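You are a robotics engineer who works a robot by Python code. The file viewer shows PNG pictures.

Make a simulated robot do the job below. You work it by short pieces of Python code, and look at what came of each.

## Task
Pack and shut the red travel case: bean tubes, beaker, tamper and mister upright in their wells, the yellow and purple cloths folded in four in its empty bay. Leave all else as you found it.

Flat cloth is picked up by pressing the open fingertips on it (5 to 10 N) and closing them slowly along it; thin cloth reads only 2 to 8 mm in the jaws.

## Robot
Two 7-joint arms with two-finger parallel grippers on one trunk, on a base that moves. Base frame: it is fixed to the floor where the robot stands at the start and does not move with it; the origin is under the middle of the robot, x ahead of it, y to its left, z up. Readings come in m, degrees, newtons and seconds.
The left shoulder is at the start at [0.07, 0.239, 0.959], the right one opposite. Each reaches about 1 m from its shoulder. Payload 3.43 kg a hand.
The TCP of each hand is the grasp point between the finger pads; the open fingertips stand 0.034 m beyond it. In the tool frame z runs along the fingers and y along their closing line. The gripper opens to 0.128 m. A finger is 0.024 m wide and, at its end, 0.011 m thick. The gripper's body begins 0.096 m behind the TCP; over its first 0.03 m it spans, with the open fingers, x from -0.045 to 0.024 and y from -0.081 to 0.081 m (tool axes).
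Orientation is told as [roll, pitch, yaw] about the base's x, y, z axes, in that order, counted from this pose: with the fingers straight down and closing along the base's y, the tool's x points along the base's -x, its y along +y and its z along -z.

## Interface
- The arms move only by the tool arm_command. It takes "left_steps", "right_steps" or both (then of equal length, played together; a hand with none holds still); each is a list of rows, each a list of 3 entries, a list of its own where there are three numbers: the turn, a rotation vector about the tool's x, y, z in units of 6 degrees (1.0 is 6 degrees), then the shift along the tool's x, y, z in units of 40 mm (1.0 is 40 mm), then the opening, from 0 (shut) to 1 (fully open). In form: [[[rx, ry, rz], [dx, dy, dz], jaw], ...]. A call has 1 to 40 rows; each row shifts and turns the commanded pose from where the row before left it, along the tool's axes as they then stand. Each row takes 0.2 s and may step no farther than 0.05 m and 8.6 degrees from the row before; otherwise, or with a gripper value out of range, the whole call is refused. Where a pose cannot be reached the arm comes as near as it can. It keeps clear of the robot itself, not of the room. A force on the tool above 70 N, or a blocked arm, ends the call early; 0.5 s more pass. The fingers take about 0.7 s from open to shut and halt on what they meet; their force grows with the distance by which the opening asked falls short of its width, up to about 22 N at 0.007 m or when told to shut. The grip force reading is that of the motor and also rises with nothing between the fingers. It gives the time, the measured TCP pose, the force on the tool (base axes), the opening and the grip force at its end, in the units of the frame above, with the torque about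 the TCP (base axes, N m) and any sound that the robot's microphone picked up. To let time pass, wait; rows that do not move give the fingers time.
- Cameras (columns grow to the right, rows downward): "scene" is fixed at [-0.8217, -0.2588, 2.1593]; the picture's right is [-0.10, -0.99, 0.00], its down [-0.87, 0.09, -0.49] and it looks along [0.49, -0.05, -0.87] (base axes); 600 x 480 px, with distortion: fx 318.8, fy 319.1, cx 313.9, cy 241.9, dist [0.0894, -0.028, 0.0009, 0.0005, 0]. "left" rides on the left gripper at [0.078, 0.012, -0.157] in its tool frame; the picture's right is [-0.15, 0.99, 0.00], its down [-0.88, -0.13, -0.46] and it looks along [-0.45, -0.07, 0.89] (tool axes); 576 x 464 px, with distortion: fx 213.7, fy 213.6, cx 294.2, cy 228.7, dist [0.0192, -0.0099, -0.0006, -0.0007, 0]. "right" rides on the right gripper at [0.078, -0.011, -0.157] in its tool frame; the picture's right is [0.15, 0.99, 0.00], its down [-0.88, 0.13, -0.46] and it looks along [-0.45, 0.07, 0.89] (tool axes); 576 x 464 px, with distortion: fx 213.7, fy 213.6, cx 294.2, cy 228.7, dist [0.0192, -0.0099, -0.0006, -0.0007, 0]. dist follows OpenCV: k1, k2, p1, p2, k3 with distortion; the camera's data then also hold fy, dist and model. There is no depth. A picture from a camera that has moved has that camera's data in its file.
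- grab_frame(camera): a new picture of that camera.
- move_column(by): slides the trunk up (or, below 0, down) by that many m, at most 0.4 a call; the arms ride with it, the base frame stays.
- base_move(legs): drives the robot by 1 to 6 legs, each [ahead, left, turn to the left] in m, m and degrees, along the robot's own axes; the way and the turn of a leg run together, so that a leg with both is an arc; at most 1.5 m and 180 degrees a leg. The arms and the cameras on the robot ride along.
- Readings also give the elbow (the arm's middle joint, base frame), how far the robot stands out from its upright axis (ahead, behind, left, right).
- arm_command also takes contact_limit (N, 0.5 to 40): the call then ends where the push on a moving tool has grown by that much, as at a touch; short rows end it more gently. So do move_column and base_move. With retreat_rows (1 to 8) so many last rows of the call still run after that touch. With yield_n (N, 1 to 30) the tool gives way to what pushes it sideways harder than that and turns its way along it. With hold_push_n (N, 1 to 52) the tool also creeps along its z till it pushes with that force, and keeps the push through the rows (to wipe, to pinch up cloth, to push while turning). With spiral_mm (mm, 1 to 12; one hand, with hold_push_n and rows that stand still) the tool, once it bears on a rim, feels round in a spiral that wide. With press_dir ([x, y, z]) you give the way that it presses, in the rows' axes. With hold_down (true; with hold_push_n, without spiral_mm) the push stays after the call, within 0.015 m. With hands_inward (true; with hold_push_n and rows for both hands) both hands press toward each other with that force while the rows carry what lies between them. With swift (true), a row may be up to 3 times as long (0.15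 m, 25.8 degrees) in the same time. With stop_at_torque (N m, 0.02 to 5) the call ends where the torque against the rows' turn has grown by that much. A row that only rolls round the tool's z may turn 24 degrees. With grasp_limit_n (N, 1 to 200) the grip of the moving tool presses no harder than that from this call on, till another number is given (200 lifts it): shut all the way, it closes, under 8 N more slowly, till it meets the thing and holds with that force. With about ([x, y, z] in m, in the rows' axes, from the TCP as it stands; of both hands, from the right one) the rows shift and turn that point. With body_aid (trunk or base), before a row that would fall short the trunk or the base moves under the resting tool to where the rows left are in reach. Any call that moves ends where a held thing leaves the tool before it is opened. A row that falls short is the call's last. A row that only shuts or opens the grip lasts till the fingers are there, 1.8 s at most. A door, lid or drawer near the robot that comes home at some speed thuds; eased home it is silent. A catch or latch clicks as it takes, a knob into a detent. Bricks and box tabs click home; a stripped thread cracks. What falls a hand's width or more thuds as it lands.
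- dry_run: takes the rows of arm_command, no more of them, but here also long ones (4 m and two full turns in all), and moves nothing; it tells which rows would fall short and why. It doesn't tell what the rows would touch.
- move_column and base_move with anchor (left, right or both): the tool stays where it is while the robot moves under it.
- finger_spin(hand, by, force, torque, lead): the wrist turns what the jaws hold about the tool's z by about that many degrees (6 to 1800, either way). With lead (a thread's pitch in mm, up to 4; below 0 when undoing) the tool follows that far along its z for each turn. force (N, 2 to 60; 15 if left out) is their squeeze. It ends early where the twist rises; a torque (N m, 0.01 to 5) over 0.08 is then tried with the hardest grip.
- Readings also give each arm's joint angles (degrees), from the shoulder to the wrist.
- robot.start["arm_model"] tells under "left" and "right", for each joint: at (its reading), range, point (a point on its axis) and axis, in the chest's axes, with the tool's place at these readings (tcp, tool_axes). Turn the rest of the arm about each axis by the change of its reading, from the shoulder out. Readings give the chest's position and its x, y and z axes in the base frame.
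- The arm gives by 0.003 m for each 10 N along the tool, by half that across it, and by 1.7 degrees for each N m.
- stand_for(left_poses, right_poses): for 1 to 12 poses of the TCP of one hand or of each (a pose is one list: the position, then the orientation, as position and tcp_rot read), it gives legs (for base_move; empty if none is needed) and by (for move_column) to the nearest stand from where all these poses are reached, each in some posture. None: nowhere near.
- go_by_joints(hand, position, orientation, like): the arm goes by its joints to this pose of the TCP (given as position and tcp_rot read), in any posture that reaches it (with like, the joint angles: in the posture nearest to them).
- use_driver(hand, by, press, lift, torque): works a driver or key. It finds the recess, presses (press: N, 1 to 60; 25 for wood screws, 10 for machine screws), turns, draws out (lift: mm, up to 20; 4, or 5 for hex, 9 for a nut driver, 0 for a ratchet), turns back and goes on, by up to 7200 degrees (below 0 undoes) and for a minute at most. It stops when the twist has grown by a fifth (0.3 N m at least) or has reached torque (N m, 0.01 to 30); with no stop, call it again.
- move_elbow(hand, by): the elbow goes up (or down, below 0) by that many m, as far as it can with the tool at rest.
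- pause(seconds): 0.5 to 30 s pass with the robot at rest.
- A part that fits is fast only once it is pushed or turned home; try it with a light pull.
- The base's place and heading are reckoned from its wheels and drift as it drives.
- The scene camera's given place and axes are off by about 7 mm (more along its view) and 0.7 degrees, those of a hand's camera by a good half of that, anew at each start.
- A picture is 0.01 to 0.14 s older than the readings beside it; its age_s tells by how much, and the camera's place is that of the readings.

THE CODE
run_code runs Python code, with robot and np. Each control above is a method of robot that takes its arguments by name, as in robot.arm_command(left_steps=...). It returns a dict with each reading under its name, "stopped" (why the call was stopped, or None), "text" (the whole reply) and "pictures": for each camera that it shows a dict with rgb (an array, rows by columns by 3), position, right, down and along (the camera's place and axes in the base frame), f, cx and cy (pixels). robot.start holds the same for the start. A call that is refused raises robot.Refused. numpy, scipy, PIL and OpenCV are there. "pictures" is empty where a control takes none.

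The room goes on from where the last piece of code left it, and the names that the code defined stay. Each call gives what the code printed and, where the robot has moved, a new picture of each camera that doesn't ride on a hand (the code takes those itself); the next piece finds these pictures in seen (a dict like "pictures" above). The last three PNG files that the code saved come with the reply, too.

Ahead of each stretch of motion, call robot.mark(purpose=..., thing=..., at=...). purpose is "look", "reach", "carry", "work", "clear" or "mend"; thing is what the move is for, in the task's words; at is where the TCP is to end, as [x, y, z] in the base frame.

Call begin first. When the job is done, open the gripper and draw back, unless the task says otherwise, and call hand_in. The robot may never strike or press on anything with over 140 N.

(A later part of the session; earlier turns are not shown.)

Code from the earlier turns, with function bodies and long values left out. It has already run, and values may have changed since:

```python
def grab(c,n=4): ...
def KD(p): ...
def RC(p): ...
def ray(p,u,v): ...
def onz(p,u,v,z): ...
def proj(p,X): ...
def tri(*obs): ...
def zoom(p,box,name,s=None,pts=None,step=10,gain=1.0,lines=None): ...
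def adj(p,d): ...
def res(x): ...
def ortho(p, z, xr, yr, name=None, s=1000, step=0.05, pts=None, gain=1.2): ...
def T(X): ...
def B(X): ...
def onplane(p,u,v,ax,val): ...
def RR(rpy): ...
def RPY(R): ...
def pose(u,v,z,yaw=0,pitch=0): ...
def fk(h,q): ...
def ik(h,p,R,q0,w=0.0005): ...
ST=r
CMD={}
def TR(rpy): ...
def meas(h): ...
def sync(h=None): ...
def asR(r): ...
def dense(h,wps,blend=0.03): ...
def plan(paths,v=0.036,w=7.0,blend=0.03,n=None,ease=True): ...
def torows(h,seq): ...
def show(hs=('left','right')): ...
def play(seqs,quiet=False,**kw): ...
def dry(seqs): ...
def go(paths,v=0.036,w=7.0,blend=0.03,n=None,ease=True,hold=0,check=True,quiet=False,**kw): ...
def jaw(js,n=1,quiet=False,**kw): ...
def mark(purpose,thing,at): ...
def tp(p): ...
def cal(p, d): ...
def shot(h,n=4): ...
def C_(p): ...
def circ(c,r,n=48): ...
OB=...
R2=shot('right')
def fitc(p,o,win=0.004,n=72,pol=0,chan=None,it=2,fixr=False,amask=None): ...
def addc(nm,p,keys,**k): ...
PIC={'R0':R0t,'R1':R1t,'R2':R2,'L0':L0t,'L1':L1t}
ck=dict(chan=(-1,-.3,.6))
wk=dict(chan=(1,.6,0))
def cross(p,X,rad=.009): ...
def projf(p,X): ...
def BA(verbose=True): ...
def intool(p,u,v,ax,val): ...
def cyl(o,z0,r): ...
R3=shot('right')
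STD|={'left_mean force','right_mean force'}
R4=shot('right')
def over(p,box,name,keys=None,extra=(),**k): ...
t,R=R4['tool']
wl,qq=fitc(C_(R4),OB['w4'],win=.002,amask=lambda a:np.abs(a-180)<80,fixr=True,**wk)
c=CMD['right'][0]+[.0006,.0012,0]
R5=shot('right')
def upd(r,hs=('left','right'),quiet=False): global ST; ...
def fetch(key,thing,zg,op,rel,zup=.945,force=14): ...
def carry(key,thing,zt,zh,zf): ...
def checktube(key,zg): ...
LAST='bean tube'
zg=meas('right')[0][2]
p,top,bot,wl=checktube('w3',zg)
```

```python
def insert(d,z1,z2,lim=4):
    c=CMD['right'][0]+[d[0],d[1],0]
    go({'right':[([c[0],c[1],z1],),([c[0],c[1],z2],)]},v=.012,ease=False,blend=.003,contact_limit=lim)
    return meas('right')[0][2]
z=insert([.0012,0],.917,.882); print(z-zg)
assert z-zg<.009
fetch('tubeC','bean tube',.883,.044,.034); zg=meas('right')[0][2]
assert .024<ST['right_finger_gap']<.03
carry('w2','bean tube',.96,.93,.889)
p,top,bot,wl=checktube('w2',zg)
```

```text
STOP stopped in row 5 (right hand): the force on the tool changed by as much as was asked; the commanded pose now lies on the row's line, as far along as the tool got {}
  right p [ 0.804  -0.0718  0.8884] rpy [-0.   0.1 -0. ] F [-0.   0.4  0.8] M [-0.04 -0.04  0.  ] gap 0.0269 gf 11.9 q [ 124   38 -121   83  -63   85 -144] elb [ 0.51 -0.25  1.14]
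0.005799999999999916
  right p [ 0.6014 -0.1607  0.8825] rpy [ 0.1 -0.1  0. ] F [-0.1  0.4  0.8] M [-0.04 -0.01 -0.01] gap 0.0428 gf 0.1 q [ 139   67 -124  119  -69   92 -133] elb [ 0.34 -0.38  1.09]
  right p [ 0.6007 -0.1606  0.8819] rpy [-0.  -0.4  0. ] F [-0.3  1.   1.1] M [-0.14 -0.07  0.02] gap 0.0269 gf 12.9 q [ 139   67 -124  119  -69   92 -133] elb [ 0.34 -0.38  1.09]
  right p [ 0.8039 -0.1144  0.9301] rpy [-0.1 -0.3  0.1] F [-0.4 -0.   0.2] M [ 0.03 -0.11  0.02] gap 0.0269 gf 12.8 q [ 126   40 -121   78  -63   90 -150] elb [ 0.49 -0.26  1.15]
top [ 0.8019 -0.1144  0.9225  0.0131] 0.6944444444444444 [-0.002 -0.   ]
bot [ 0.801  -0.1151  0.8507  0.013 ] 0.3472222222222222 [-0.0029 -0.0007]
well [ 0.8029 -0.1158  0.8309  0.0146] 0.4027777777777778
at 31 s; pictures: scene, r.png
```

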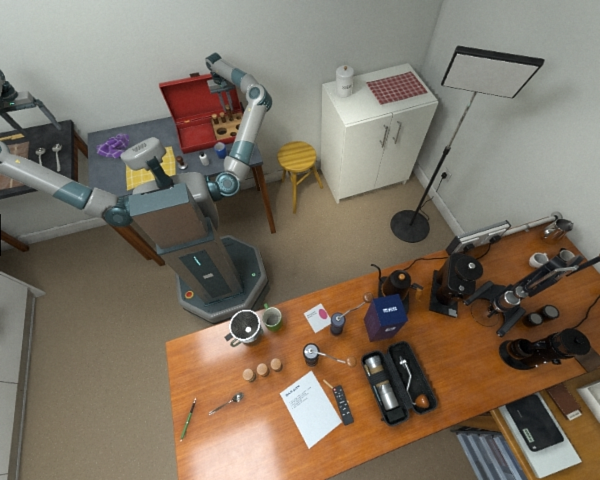

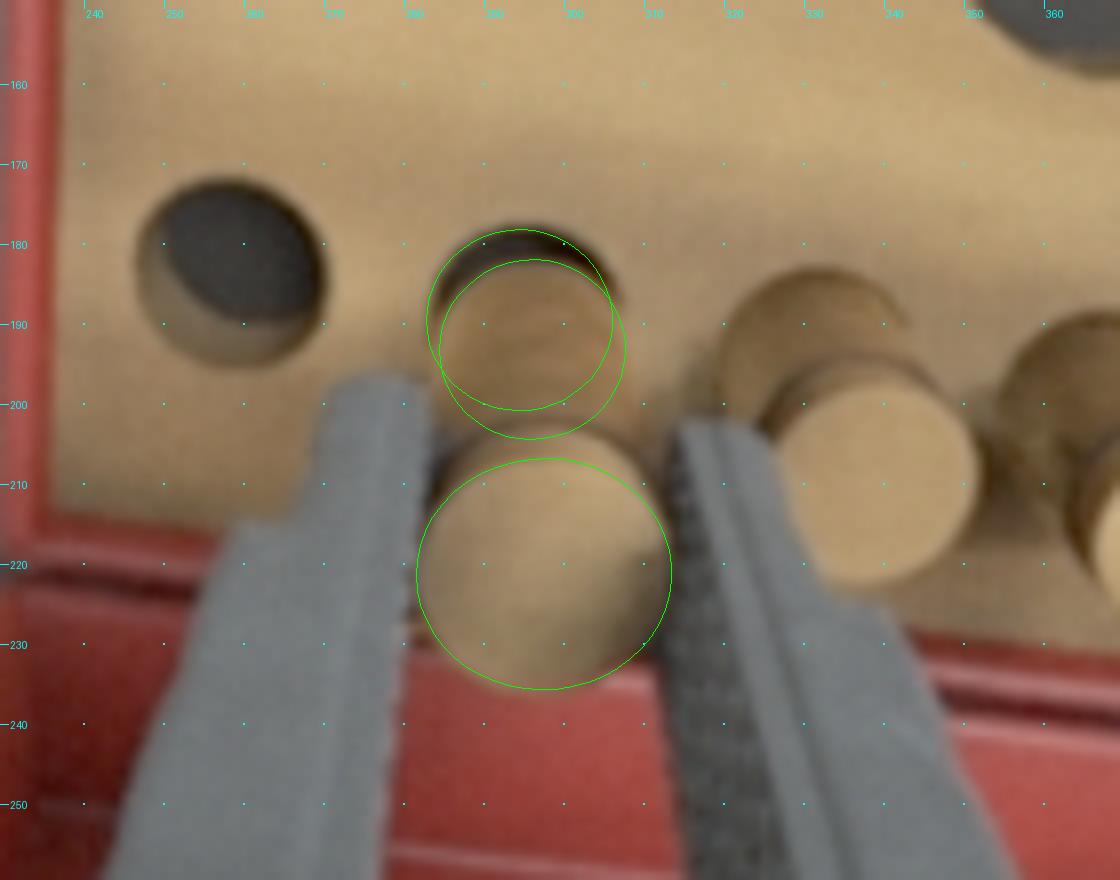

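```python
z=insert([.0012,-.0006],.917,.882); print(z-zg)
assert z-zg<.009
OB['tubeB'][0]-=.0012; OB['tubeB'][1]-=.0005
fetch('tubeB','bean tube',.883,.044,.034); zg=meas('right')[0][2]
assert .024<ST['right_finger_gap']<.03
R6=shot('right')
carry('w1','bean tube',.955,.93,.889)
p,top,bot,wl=checktube('w1',zg); R7=p
```

```text
STOP stopped in row 5 (right hand): the force on the tool changed by as much as was asked; the commanded pose now lies on the row's line, as far along as the tool got {}
  right p [ 0.8055 -0.1158  0.8879] rpy [-0.1 -0.2  0. ] F [-0.4 -0.2  1.1] M [-0.03 -0.04  0.01] gap 0.0269 gf 12.5 q [ 124   42 -122   81  -65   86 -149] elb [ 0.5  -0.27  1.13]
0.006000000000000005
  right p [ 0.5226 -0.1496  0.8827] rpy [ 0.1 -0.1  0. ] F [0.  0.2 0.4] M [-0.02 -0.01  0.02] gap 0.0428 gf 0.3 q [ 146   74 -124  132  -66   96 -126] elb [ 0.3  -0.4   1.07]
  right p [ 0.5226 -0.149   0.883 ] rpy [ 0.1  0.1 -0. ] F [0.1 0.3 0.4] M [-0.05  0.    0.01] gap 0.0272 gf 12.7 q [ 146   73 -124  132  -66   96 -126] elb [ 0.3  -0.4   1.07]
  right p [ 0.8038 -0.1598  0.9296] rpy [0.1 0.  0. ] F [ 0.2  0.5 -0.1] M [-0.07  0.05  0.04] gap 0.0272 gf 12.9 q [ 126   43 -121   75  -65   92 -155] elb [ 0.48 -0.28  1.14]
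top [ 0.8042 -0.1604  0.9209  0.0133] 0.5694444444444444 [ 0.0004 -0.0005]
bot [ 0.8029 -0.159   0.8491  0.013 ] 0.3472222222222222 [-0.0009  0.0008]
well [ 0.8028 -0.16    0.8309  0.0146] 0.4305555555555556
at 42 s; pictures: scene, r.png
```

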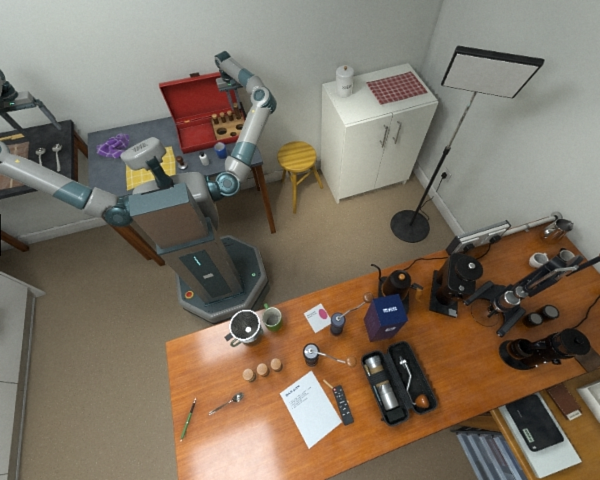

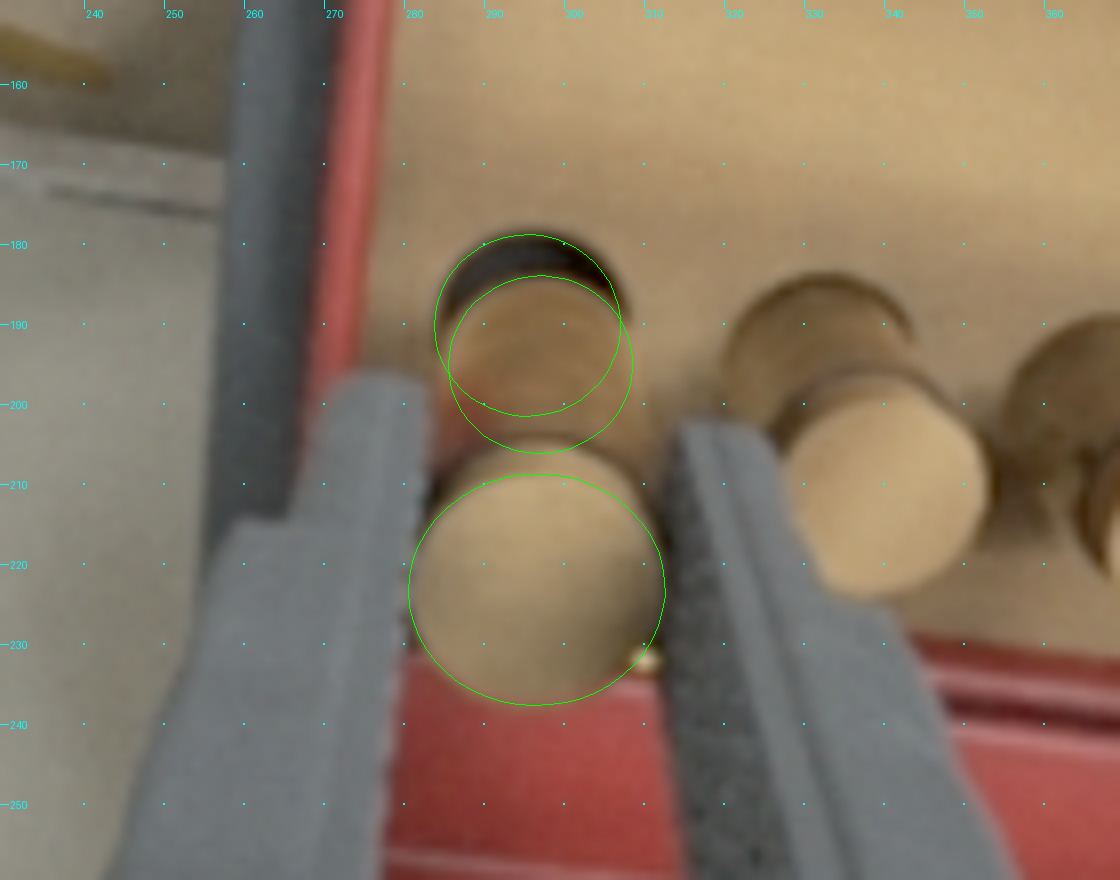

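```python
z=insert([-.0006,-.0009],.917,.882); print(z-zg)
assert z-zg<.009
o=OB['beaker']; c=CMD['right'][0]
mark('clear','bean tube',[c[0],c[1],.94]); jaw({'right':.034},quiet=True)
mark('reach','beaker',[o[0],o[1],.877])
go({'right':[([c[0],c[1],.945],[0,0,0],.034),([o[0],o[1],.94],None,.082),([o[0],o[1],.915],None,.082)]},blend=.02)
R8=shot('right'); q=C_(R8)
for r_,ch in [(.0272,(-1,-.5,0)),(.0305,(0.3,0,-1))]:
    print(fitc(q,[o[0],o[1],.8632,r_],win=.002,chan=ch))
over(R8,(220,140,380,280),'r.png',keys=[],extra=[[o[0],o[1],.8632,.0305],[o[0],o[1],.8025,.029]],gain=1.5)
zoom(R8,(340,140,560,300),'r2.png',gain=1.5)
```

```text
STOP stopped in row 5 (right hand): the force on the tool changed by as much as was asked; the commanded pose now lies on the row's line, as far along as the tool got {}
  right p [ 0.8033 -0.1601  0.8885] rpy [ 0.1  0.1 -0. ] F [-0.5  0.4 -0.2] M [-0.06 -0.08  0.01] gap 0.0269 gf 12.4 q [ 123   45 -121   79  -67   89 -153] elb [ 0.48 -0.29  1.12]
0.005499999999999949
  right p [ 0.5718 -0.0096  0.9158] rpy [-0.   0.2 -0.1] F [-0.5 -0.2  1. ] M [ 0.05 -0.08  0.03] gap 0.0819 gf 0.1 q [ 139   50 -116  126  -58   84 -113] elb [ 0.41 -0.31  1.17]
(array([ 0.5723, -0.0066,  0.8632,  0.0273]), 0.8333333333333334)
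(array([ 0.5718, -0.0081,  0.8632,  0.0291]), 0.5972222222222222)
at 48 s; pictures: scene, r.png, r2.png
```

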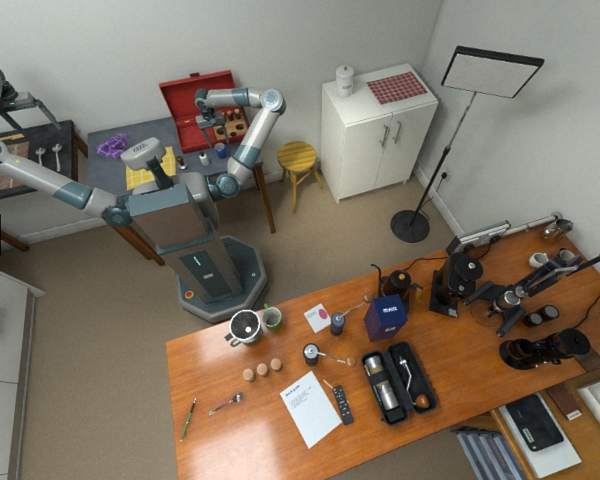

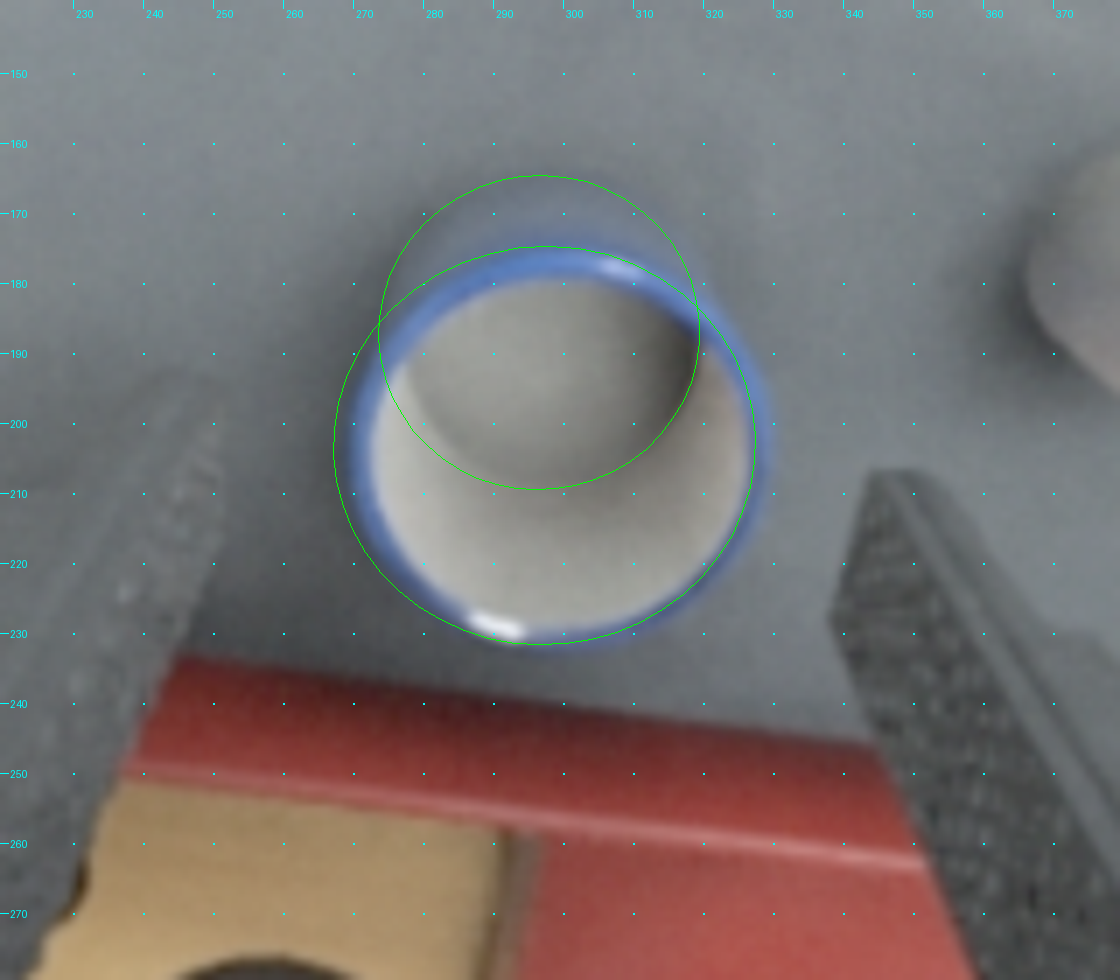

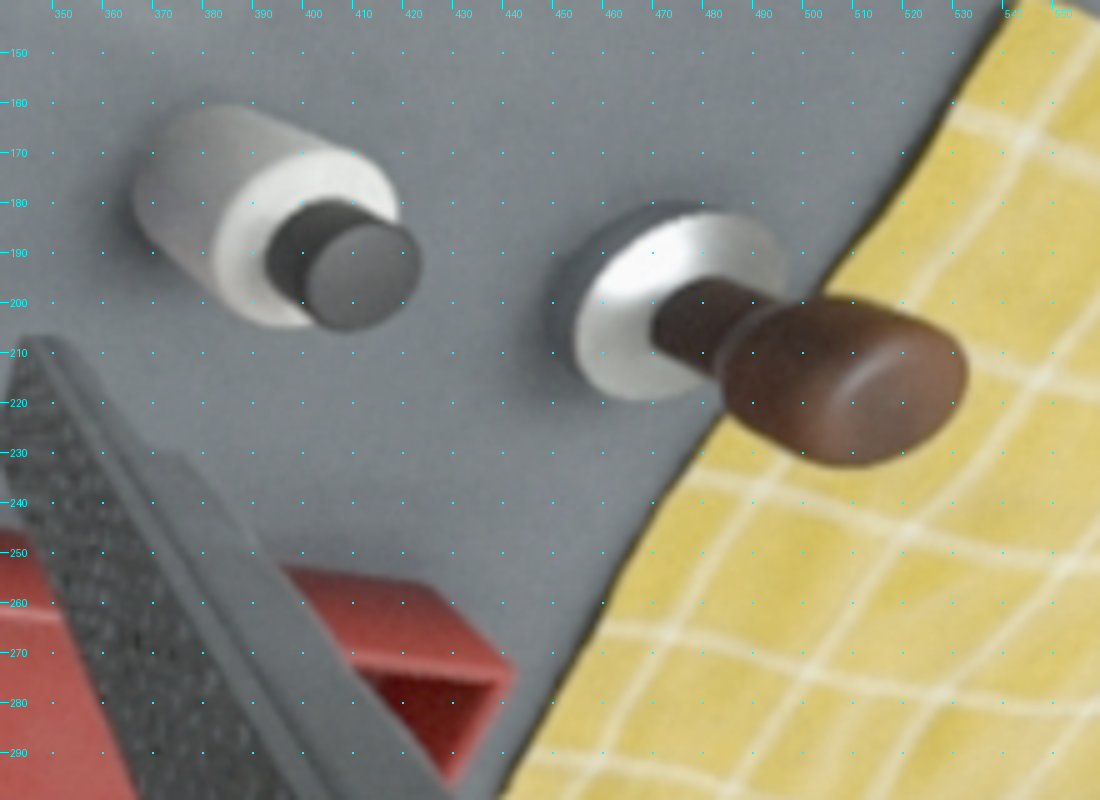

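```python
def tri2(ps,o,**k):
    o=list(o)
    for it in range(2):
        obs=[]
        for p in ps:
            q=C_(p); c,qq=fitc(q,o,**k); obs.append((q,*proj(q,c[:3])[0])); rr=c[3]
            if it: print('   ',c,round(qq,2))
        X,e=tri(*obs); o=list(X)+[o[3]]
    print(X,e); return o
OB['beaker']=tri2([R1t,R8],[.5723,-.0068,.865,.0272],win=.002,chan=(-1,-.5,0))
OB['mister']=tri2([R1t,R8,R2],[.5414,.0915,.877,.0095],win=.002)
OB['misbody']=tri2([R1t,R8,R2],[.5414,.0915,.857,.0175],win=.002,chan=(-1,-1,-1))
OB['tampbase']=tri2([R1t,R8,R2],[.553,.211,.813,.0235],win=.002,chan=(-1,-1,-1))
b=OB['tampbase'];m=OB['mister']
over(R8,(350,140,550,250),'r2.png',keys=['mister','misbody','tampbase'],extra=[[b[0],b[1],z,r] for z,r in [(.803,.0235),(.858,.016),(.872,.011),(.835,.01)]]+[[m[0],m[1],.803,.0175]],gain=1.5)
```

```text
[ 0.5718 -0.0073  0.8659  0.0271] 0.79
    [ 0.5713 -0.0068  0.8659  0.027 ] 0.83
[ 0.5716 -0.007   0.8659] [0.0004, 0.0004]
    [0.5421 0.0923 0.8788 0.0107] 1.0
    [0.5415 0.0926 0.8788 0.0102] 0.81
    [0.5417 0.0923 0.8788 0.0105] 0.81
[0.5418 0.0924 0.8788] [0.0003, 0.0003, 0.0001]
    [0.5421 0.0923 0.855  0.0186] 0.97
    [0.5414 0.0924 0.855  0.0182] 0.81
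    [0.5419 0.0924 0.855  0.0184] 0.74
[0.5418 0.0924 0.855 ] [0.0003, 0.0004, 0.0001]
    [0.5536 0.2123 0.8149 0.0243] 0.67
    [0.5532 0.2122 0.8149 0.0243] 0.85
    [0.5534 0.2119 0.8149 0.0241] 0.68
[0.5534 0.2121 0.815 ] [0.0003, 0.0002, 0.0002]
at 48 s; pictures: r2.png
```

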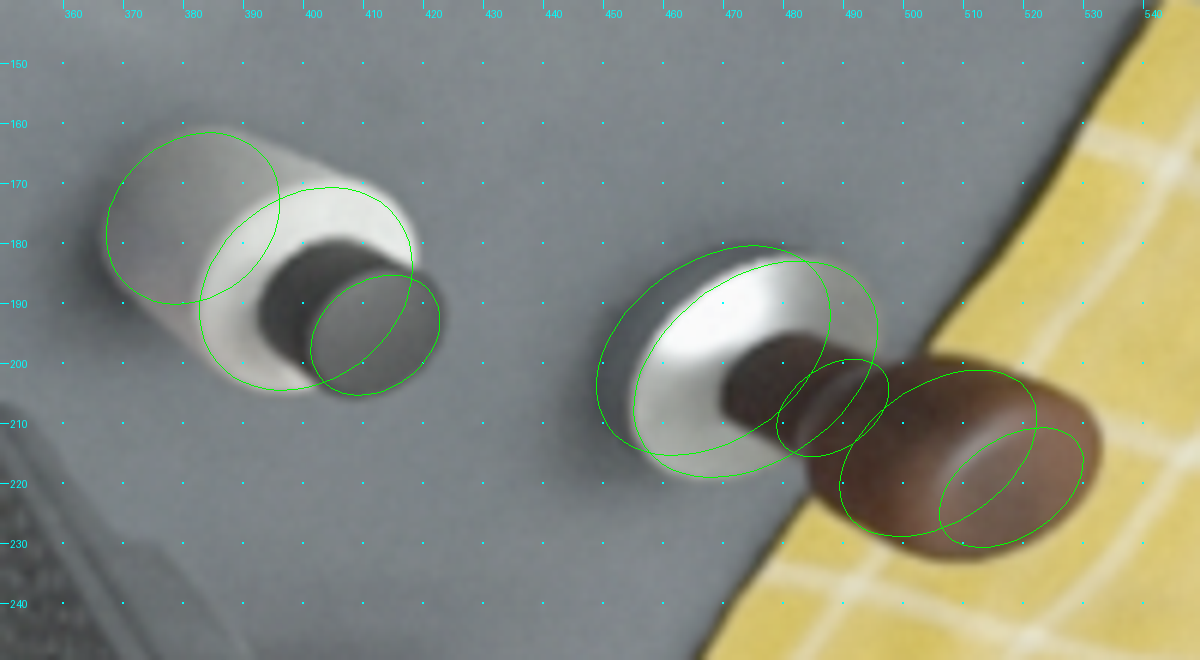

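```python
o=OB['beaker']
go({'right':[([o[0],o[1]+.0003,.876],[0,0,0],.076)]},v=.025)
jaw({'right':0},grasp_limit_n=14); zg=meas('right')[0][2]
assert .055<ST['right_finger_gap']<.064
carry('wBeak','beaker',.945,.92,.882)
p=shot('right'); t,R=p['tool']; q=C_(p)
top,qq=fitc(q,[t[0],t[1],t[2]-(zg-.8659),.0271],win=.002,chan=(-1,-.5,0)); print('top',top,qq,top[:2]-t[:2])
bot=[top[0],top[1],t[2]-(zg-.8025),.0295]
wl,qq=fitc(q,OB['wBeak'][:3]+[.0306],win=.002,amask=lambda a:np.abs(a-180)<70,fixr=True,**wk); print('well',wl,qq)
over(p,(230,140,370,270),'r.png',keys=['wBeak'],extra=[top,bot],gain=1.5)
```

```text
right p [ 0.5716 -0.0075  0.8764] rpy [-0.1 -0.1  0.1] F [-0.3  0.7 -0.3] M [-0.12 -0.04  0.  ] gap 0.0762 gf 0.0 q [ 136   50 -119  130  -63   79 -110] elb [ 0.42 -0.31  1.16]
  right p [ 0.5714 -0.0078  0.8765] rpy [-0.1 -0.1  0.1] F [ 0.2 -0.6  2.1] M [-0.06  0.02  0.  ] gap 0.0595 gf 12.6 q [ 136   50 -119  130  -63   79 -110] elb [ 0.42 -0.31  1.16]
  right p [ 0.7261 -0.0433  0.9205] rpy [ 0.1 -0.1  0.1] F [-0.4  0.7  0.2] M [-0.13 -0.07  0.  ] gap 0.0592 gf 12.6 q [ 130   43 -118   98  -62   87 -133] elb [ 0.47 -0.27  1.16]
top [ 0.7262 -0.0436  0.9099  0.027 ] 0.8194444444444444 [ 0.0001 -0.0003]
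well [ 0.7263 -0.042   0.8309  0.0306] 0.3611111111111111
at 53 s; pictures: scene, r.png
```

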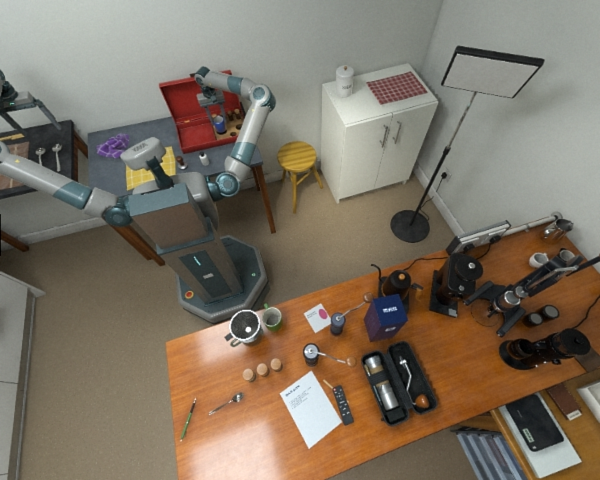

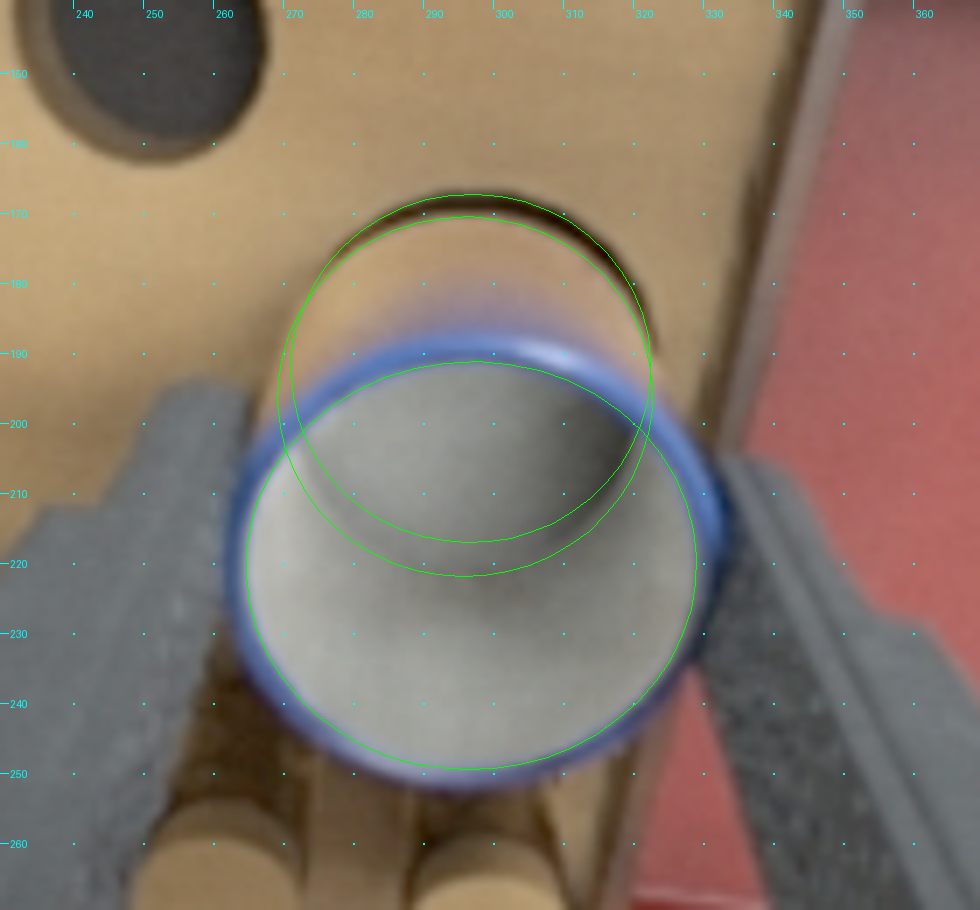

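```python
z=insert([.0001,.0014],.909,.875); print(z-zg)
assert z-zg<.009
o=OB['tampbase']; c=CMD['right'][0]
mark('clear','beaker',[c[0],c[1],.94]); jaw({'right':.069},quiet=True)
mark('reach','tamper',[o[0],o[1],.875])
go({'right':[([c[0],c[1],.945],[0,0,0],.069),([o[0],o[1],.945],None,.055),([o[0],o[1],.92],None,.055)]},blend=.02)
R9=shot('right'); q=C_(R9)
print(fitc(q,o[:3]+[.0242],win=.002,chan=(-1,-1,-1),amask=lambda a:np.abs(a-180)<100))
over(R9,(240,150,360,250),'r.png',keys=[],extra=[[o[0],o[1],z,r] for z,r in [(.815,.0242),(.862,.016),(.872,.011)]],gain=1.5)
zoom(R8,(440,170,545,245),'r2.png',gain=1.5)
zoom(R0t,(470,160,540,210),'r3.png',gain=1.5)
```

```text
STOP stopped in row 3 (right hand): the force on the tool changed by as much as was asked; the commanded pose now lies on the row's line, as far along as the tool got {}
  right p [ 0.7263 -0.0416  0.9016] rpy [0.2 0.3 0.1] F [-1.5  0.2 -1.1] M [-0.1   0.23  0.02] gap 0.0595 gf 12.6 q [ 128   43 -118  100  -64   86 -132] elb [ 0.48 -0.27  1.15]
0.02510000000000001
Traceback (most recent call last):
  File "code23", line 3, in <module>
    assert z-zg<.009
           ^^^^^^^^^
AssertionError
at 55 s; pictures: scene
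```

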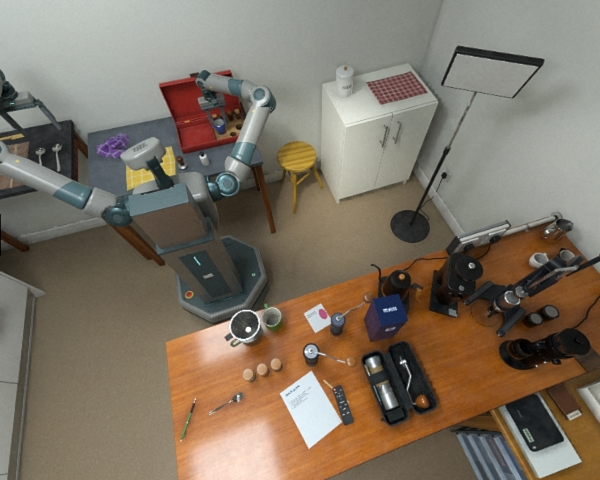

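```python
p=shot('right'); t,R=p['tool']; q=C_(p)
top,qq=fitc(q,[t[0],t[1],t[2]-(zg-.8659),.0271],win=.002,chan=(-1,-.5,0)); print('top',top,qq,top[:2]-t[:2])
zoom(p,(240,150,360,270),'r.png',gain=1.5)
print(ST['text'])
```

```text
top [ 0.7259 -0.0417  0.891   0.0271] 0.8888888888888888 [-0.0004 -0.0001]
t: 54.5
left_position: [0.5018, 0.8529, 1.1069]
left_tcp_rot: [0.0, 0.1, 12.7]
left_force: [0.0, 0.0, 0.0]
left_moment: [0.01, 0.02, -0.01]
left_finger_gap: 0.1278
left_gripper_force: 0.0
left_joint angles: [-20.9, 137.1, 31.6, 74.5, 131.7, -102.1, 11.1]
left_elbow: [0.174, 0.818, 1.253]
right_position: [0.7168, 0.1241, 0.9016]
right_tcp_rot: [0.2, 0.3, 13.2]
right_force: [-1.5, -0.1, -1.1]
right_moment: [-0.15, 0.2, 0.02]
right_finger_gap: 0.0595
right_gripper_force: 12.6
right_joint angles: [127.8, 43.2, -117.9, 99.6, -63.6, 85.7, -131.9]
right_elbow: [0.527, -0.159, 1.15]
right joints allow a turn about the tool's z of: [310.0, -40.0]
trunk travel left (down, up): [-0.439, 0.501]
robot x, y, heading: [0.0811, 0.267, 13.0]
stands out: [0.64, 0.3, 0.6, 0.6]
chest position: [0.0844, 0.2661, 0.9587]
chest axes: [[0.9755, 0.22, -0.0035], [-0.22, 0.9755, -0.0004], [0.0033, 0.0011, 1.0]]
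stopped in row 3 (right hand): the force on the tool changed by as much as was asked; the commanded pose now lies on the row's line, as far along as the tool got
at 55 s; pictures: r.png
```

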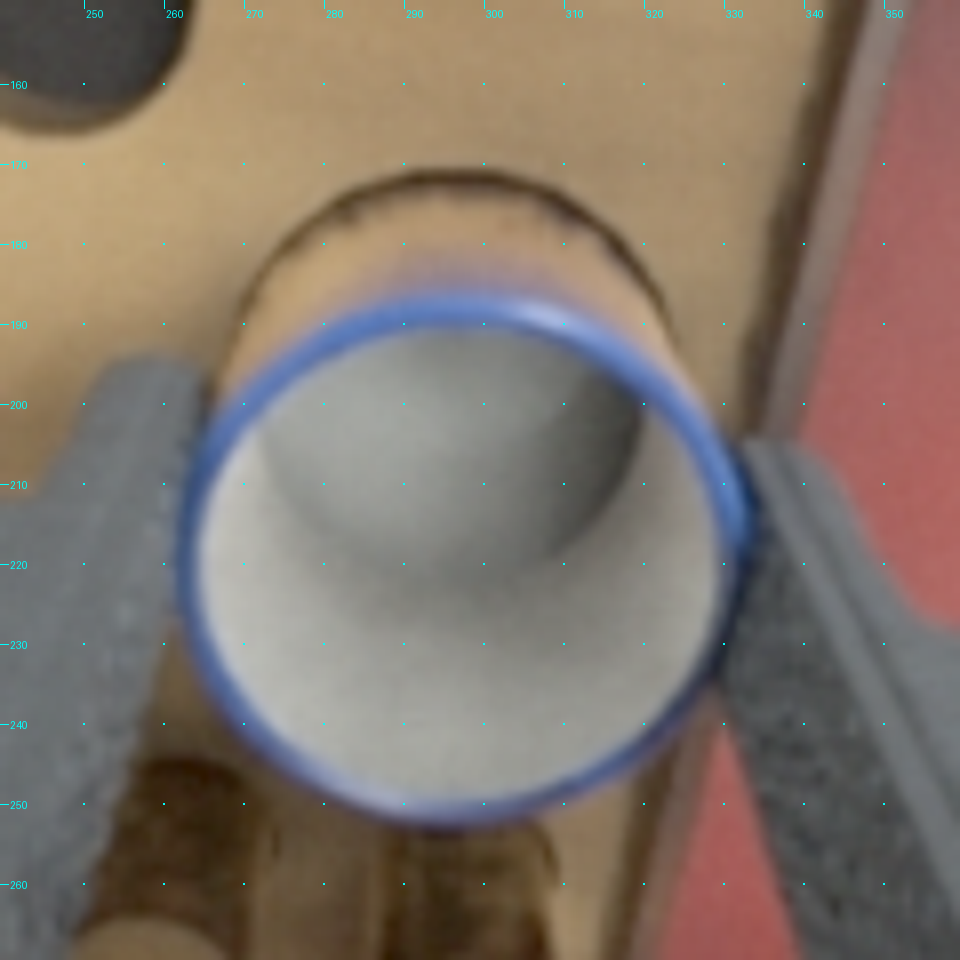

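```python
c=CMD['right'][0]; Rr=TR([0,0,0])
mark('carry','beaker',[c[0]-.001,c[1],.882])
seq=[(c+[-.0022,-.0002,0.0003],Rr,0),(c+[-.0022,-.0002,-.004],Rr,0),(c+[-.0016,-.0002,-.012],Rr,0),(c+[-.0008,-.0002,-.02],Rr,0),(c+[-.0006,-.0002,-.026],Rr,0)]
play({'right':seq},contact_limit=6); print(meas('right')[0][2]-zg)
p=shot('right'); zoom(p,(240,150,360,270),'r.png',gain=1.5)
```

```text
STOP stopped in row 5 (right hand): the force on the tool changed by as much as was asked; the commanded pose now lies on the row's line, as far along as the tool got {}
  right p [ 0.7261 -0.0416  0.8821] rpy [-0.1 -0.3  0.1] F [-0.7 -0.4 -0.7] M [ 0.09 -0.13 -0.01] gap 0.0592 gf 13.0 q [ 126   44 -118  101  -66   84 -130] elb [ 0.48 -0.28  1.14]
0.005600000000000049
at 57 s; pictures: scene, r.png
```

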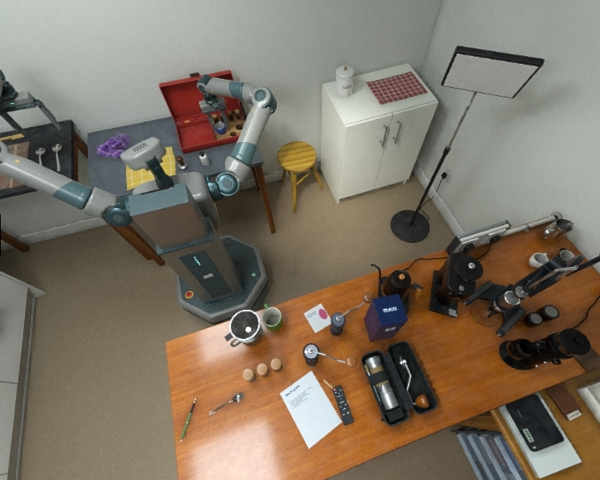

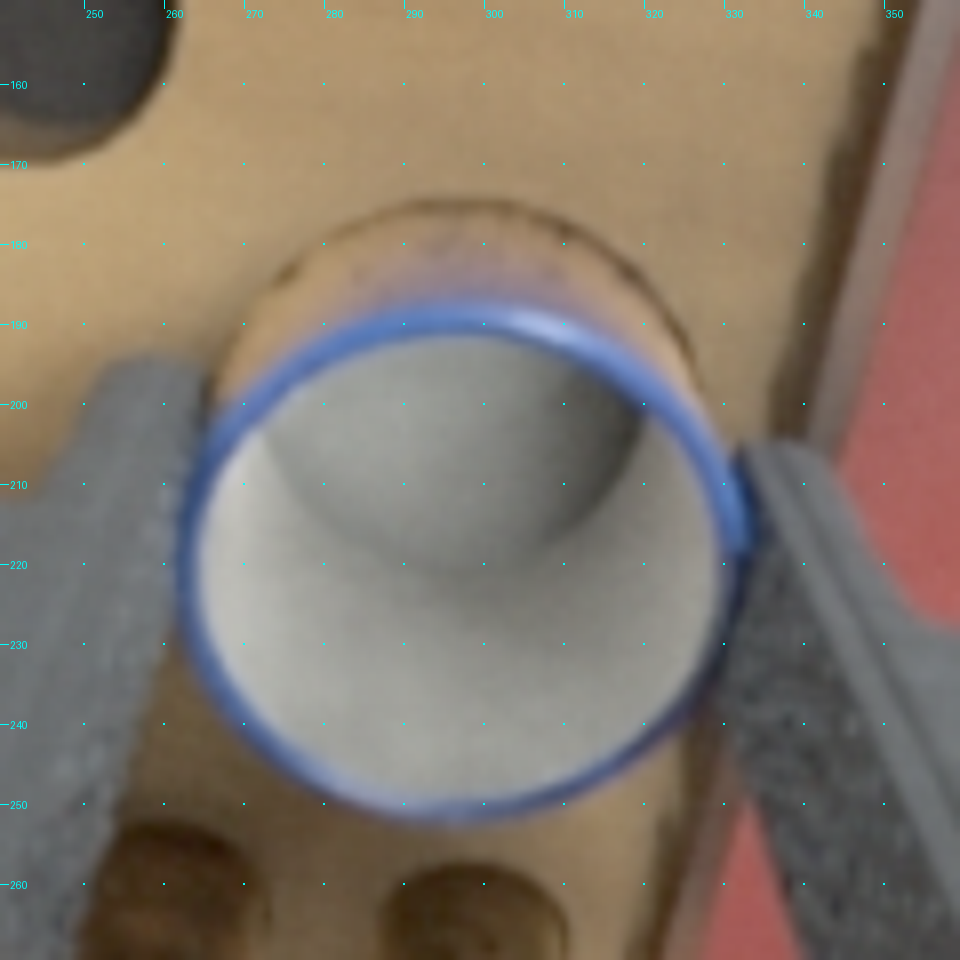

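```python
o=OB['tampbase']; c=CMD['right'][0]
mark('clear','beaker',[c[0],c[1],.94]); jaw({'right':.069},quiet=True)
mark('reach','tamper',[o[0],o[1],.875])
go({'right':[([c[0],c[1],.945],[0,0,0],.069),([o[0],o[1],.945],None,.055),([o[0],o[1],.92],None,.055)]},blend=.02)
R9=shot('right'); q=C_(R9)
print(fitc(q,o[:3]+[.0242],win=.002,chan=(-1,-1,-1),amask=lambda a:np.abs(a-180)<100))
over(R9,(240,150,360,250),'r.png',keys=[],extra=[[o[0],o[1],z,r] for z,r in [(.815,.0242),(.862,.016),(.872,.011)]],gain=1.5)
zoom(R8,(440,170,545,245),'r2.png',gain=1.5)
zoom(R0t,(470,160,540,210),'r3.png',gain=1.5)
```

```text
right p [0.5529 0.213  0.9203] rpy [ 0.  -0.3 -0.1] F [-0.3 -0.7  0.9] M [ 0.16 -0.03  0.  ] gap 0.0544 gf 0.0 q [ 136   19 -108  120  -52   71  -93] elb [ 0.5  -0.11  1.25]
(array([0.5535, 0.2122, 0.815 , 0.024 ]), 0.5277777777777778)
at 61 s; pictures: scene, r.png, r2.png, r3.png
```

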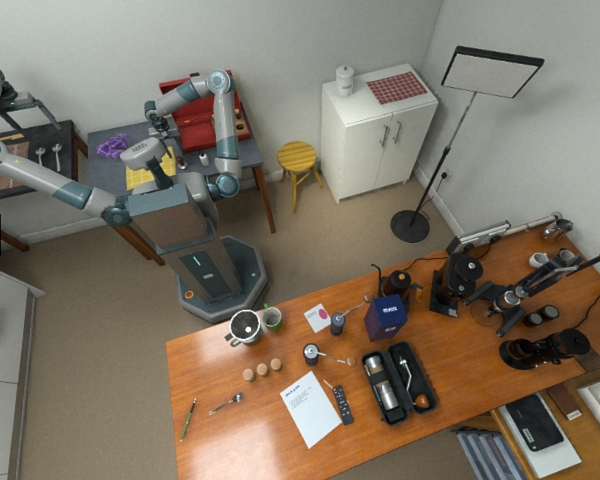

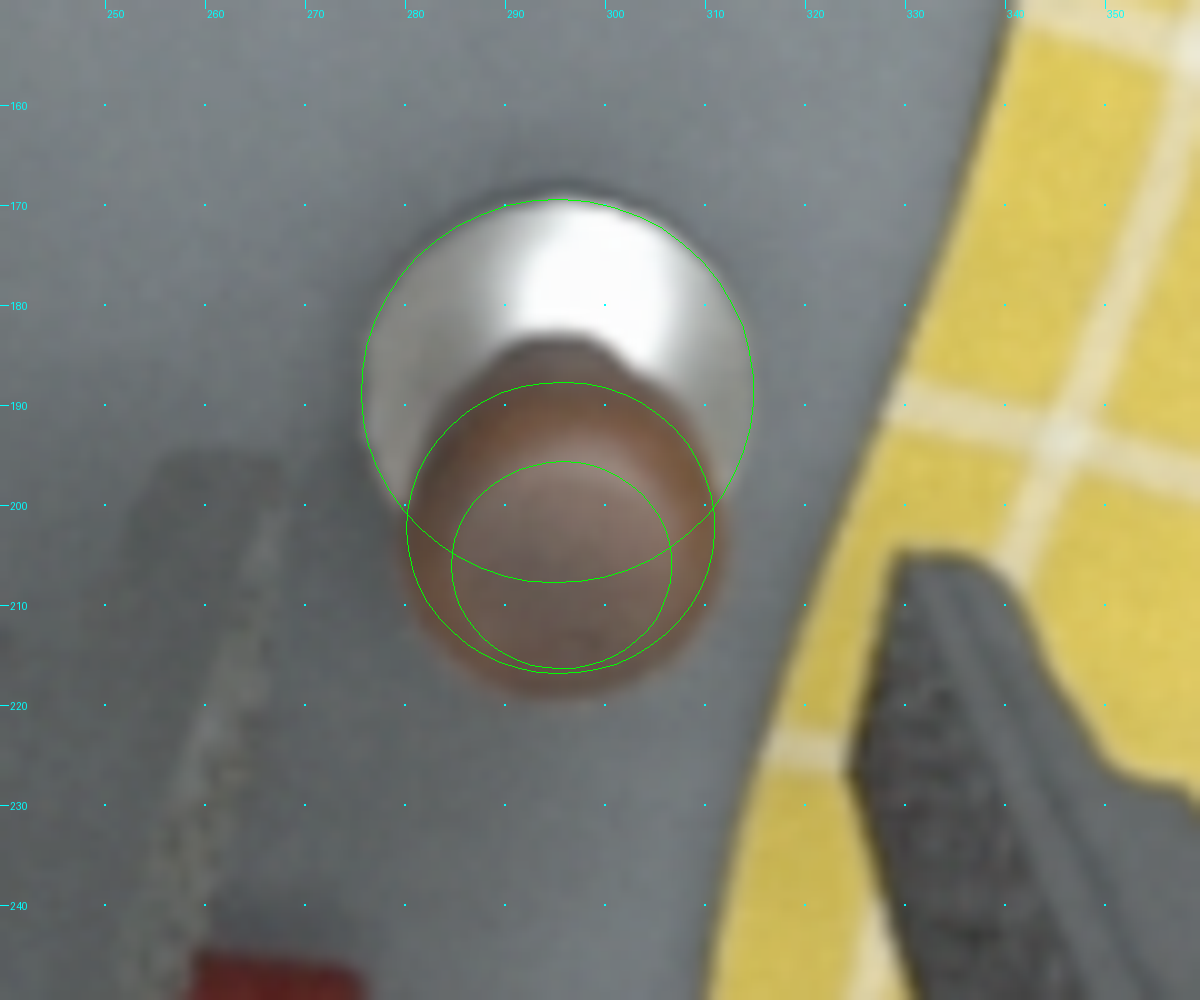

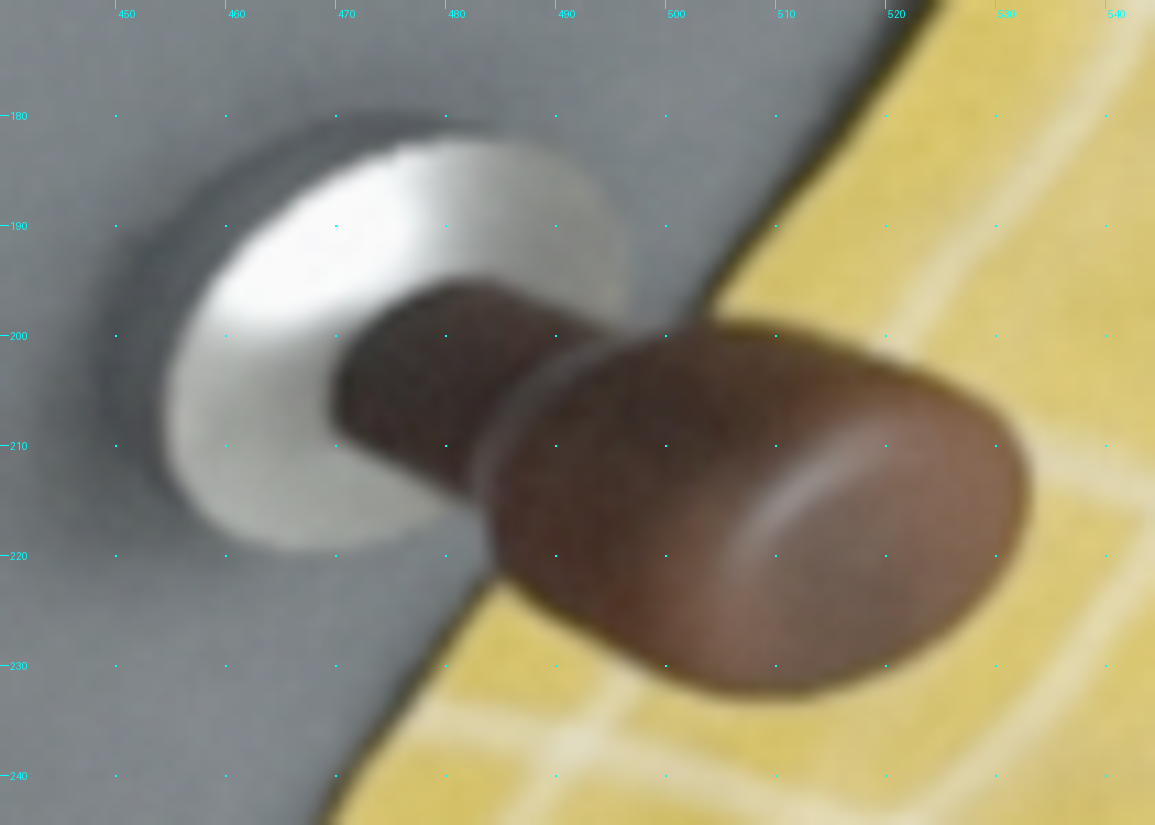

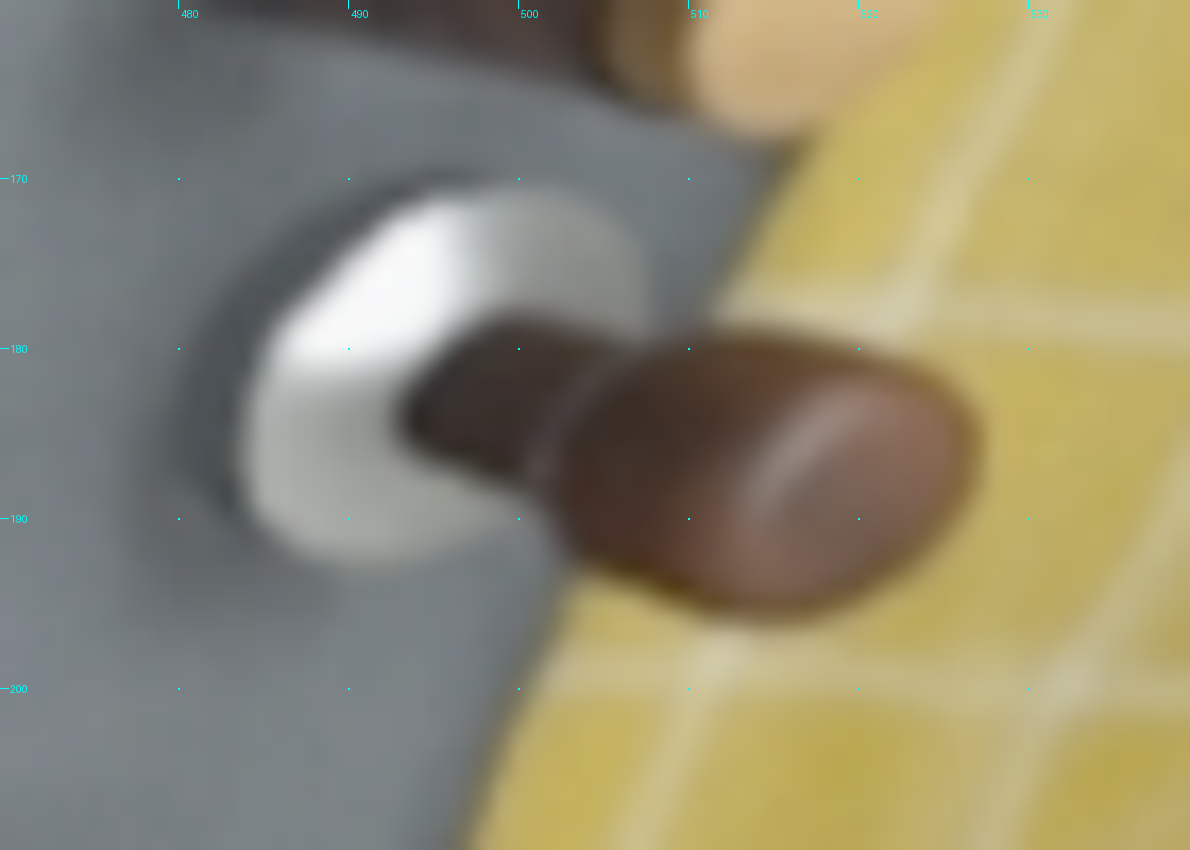

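```python
go({'right':[([.5537,.2118,.875],[0,0,0],.05)]},v=.025)
jaw({'right':0},grasp_limit_n=20); zg=meas('right')[0][2]
assert .03<ST['right_finger_gap']<.04
p0=shot('right'); t,R=p0['tool']; b0,qq=fitc(C_(p0),o[:3]+[.0242],win=.002,chan=(-1,-1,-1),amask=lambda a:np.abs(a-180)<80,fixr=True); print(b0,qq,b0[:2]-t[:2])
w=OB['wTamp']; c=CMD['right'][0]; mark('carry','tamper',[w[0],w[1],.881])
go({'right':[([c[0],c[1],.975],),([w[0],w[1],.975],),([w[0],w[1],.919],)]},blend=.022)
p=shot('right'); t,R=p['tool']; q=C_(p)
top,qq=fitc(q,[t[0],t[1],t[2]-(zg-.815),.0242],win=.002,chan=(-1,-1,-1),amask=lambda a:np.abs(a-180)<80,fixr=True); print('top',top,qq,top[:2]-t[:2])
bot=[top[0],top[1],t[2]-(zg-.8025),.0242]
wl,qq=fitc(q,OB['wTamp'][:3]+[.0251],win=.002,amask=lambda a:np.abs(a-180)<70,fixr=True,**wk); print('well',wl,qq)
print(fitc(q,OB['wMis'],**wk))
over(p,(240,150,360,250),'r.png',keys=['wTamp'],extra=[top,bot],gain=1.5)
```

```text
right p [0.5537 0.2119 0.8751] rpy [ 0.  -0.1 -0.2] F [-0.2 -0.5  0.6] M [ 0.11 -0.07  0.01] gap 0.0513 gf 0.0 q [ 133   18 -111  123  -57   66  -90] elb [ 0.52 -0.1   1.23]
  right p [0.5542 0.2123 0.875 ] rpy [-0.2  0.  -0.2] F [-0.8 -0.6 -0.1] M [ 0.14 -0.19  0.01] gap 0.033 gf 22.1 q [ 132   18 -111  123  -57   66  -90] elb [ 0.52 -0.1   1.23]
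[0.5541 0.212  0.815  0.0242] 0.4166666666666667 [-0.0002 -0.0003]
  right p [ 0.7264 -0.151   0.9189] rpy [-0.1  0.  -0.1] F [-0.3  0.5 -2.4] M [-0.08 -0.04  0.02] gap 0.033 gf 21.9 q [ 128   53 -117   94  -68   94 -143] elb [ 0.43 -0.33  1.12]
top [ 0.7262 -0.1515  0.8589  0.0242] 0.25 [-0.0002 -0.0006]
well [ 0.7257 -0.1496  0.8309  0.0251] 0.375
(array([ 0.6807, -0.0995,  0.8308,  0.019 ]), 1.0)
at 67 s; pictures: scene, r.png
```

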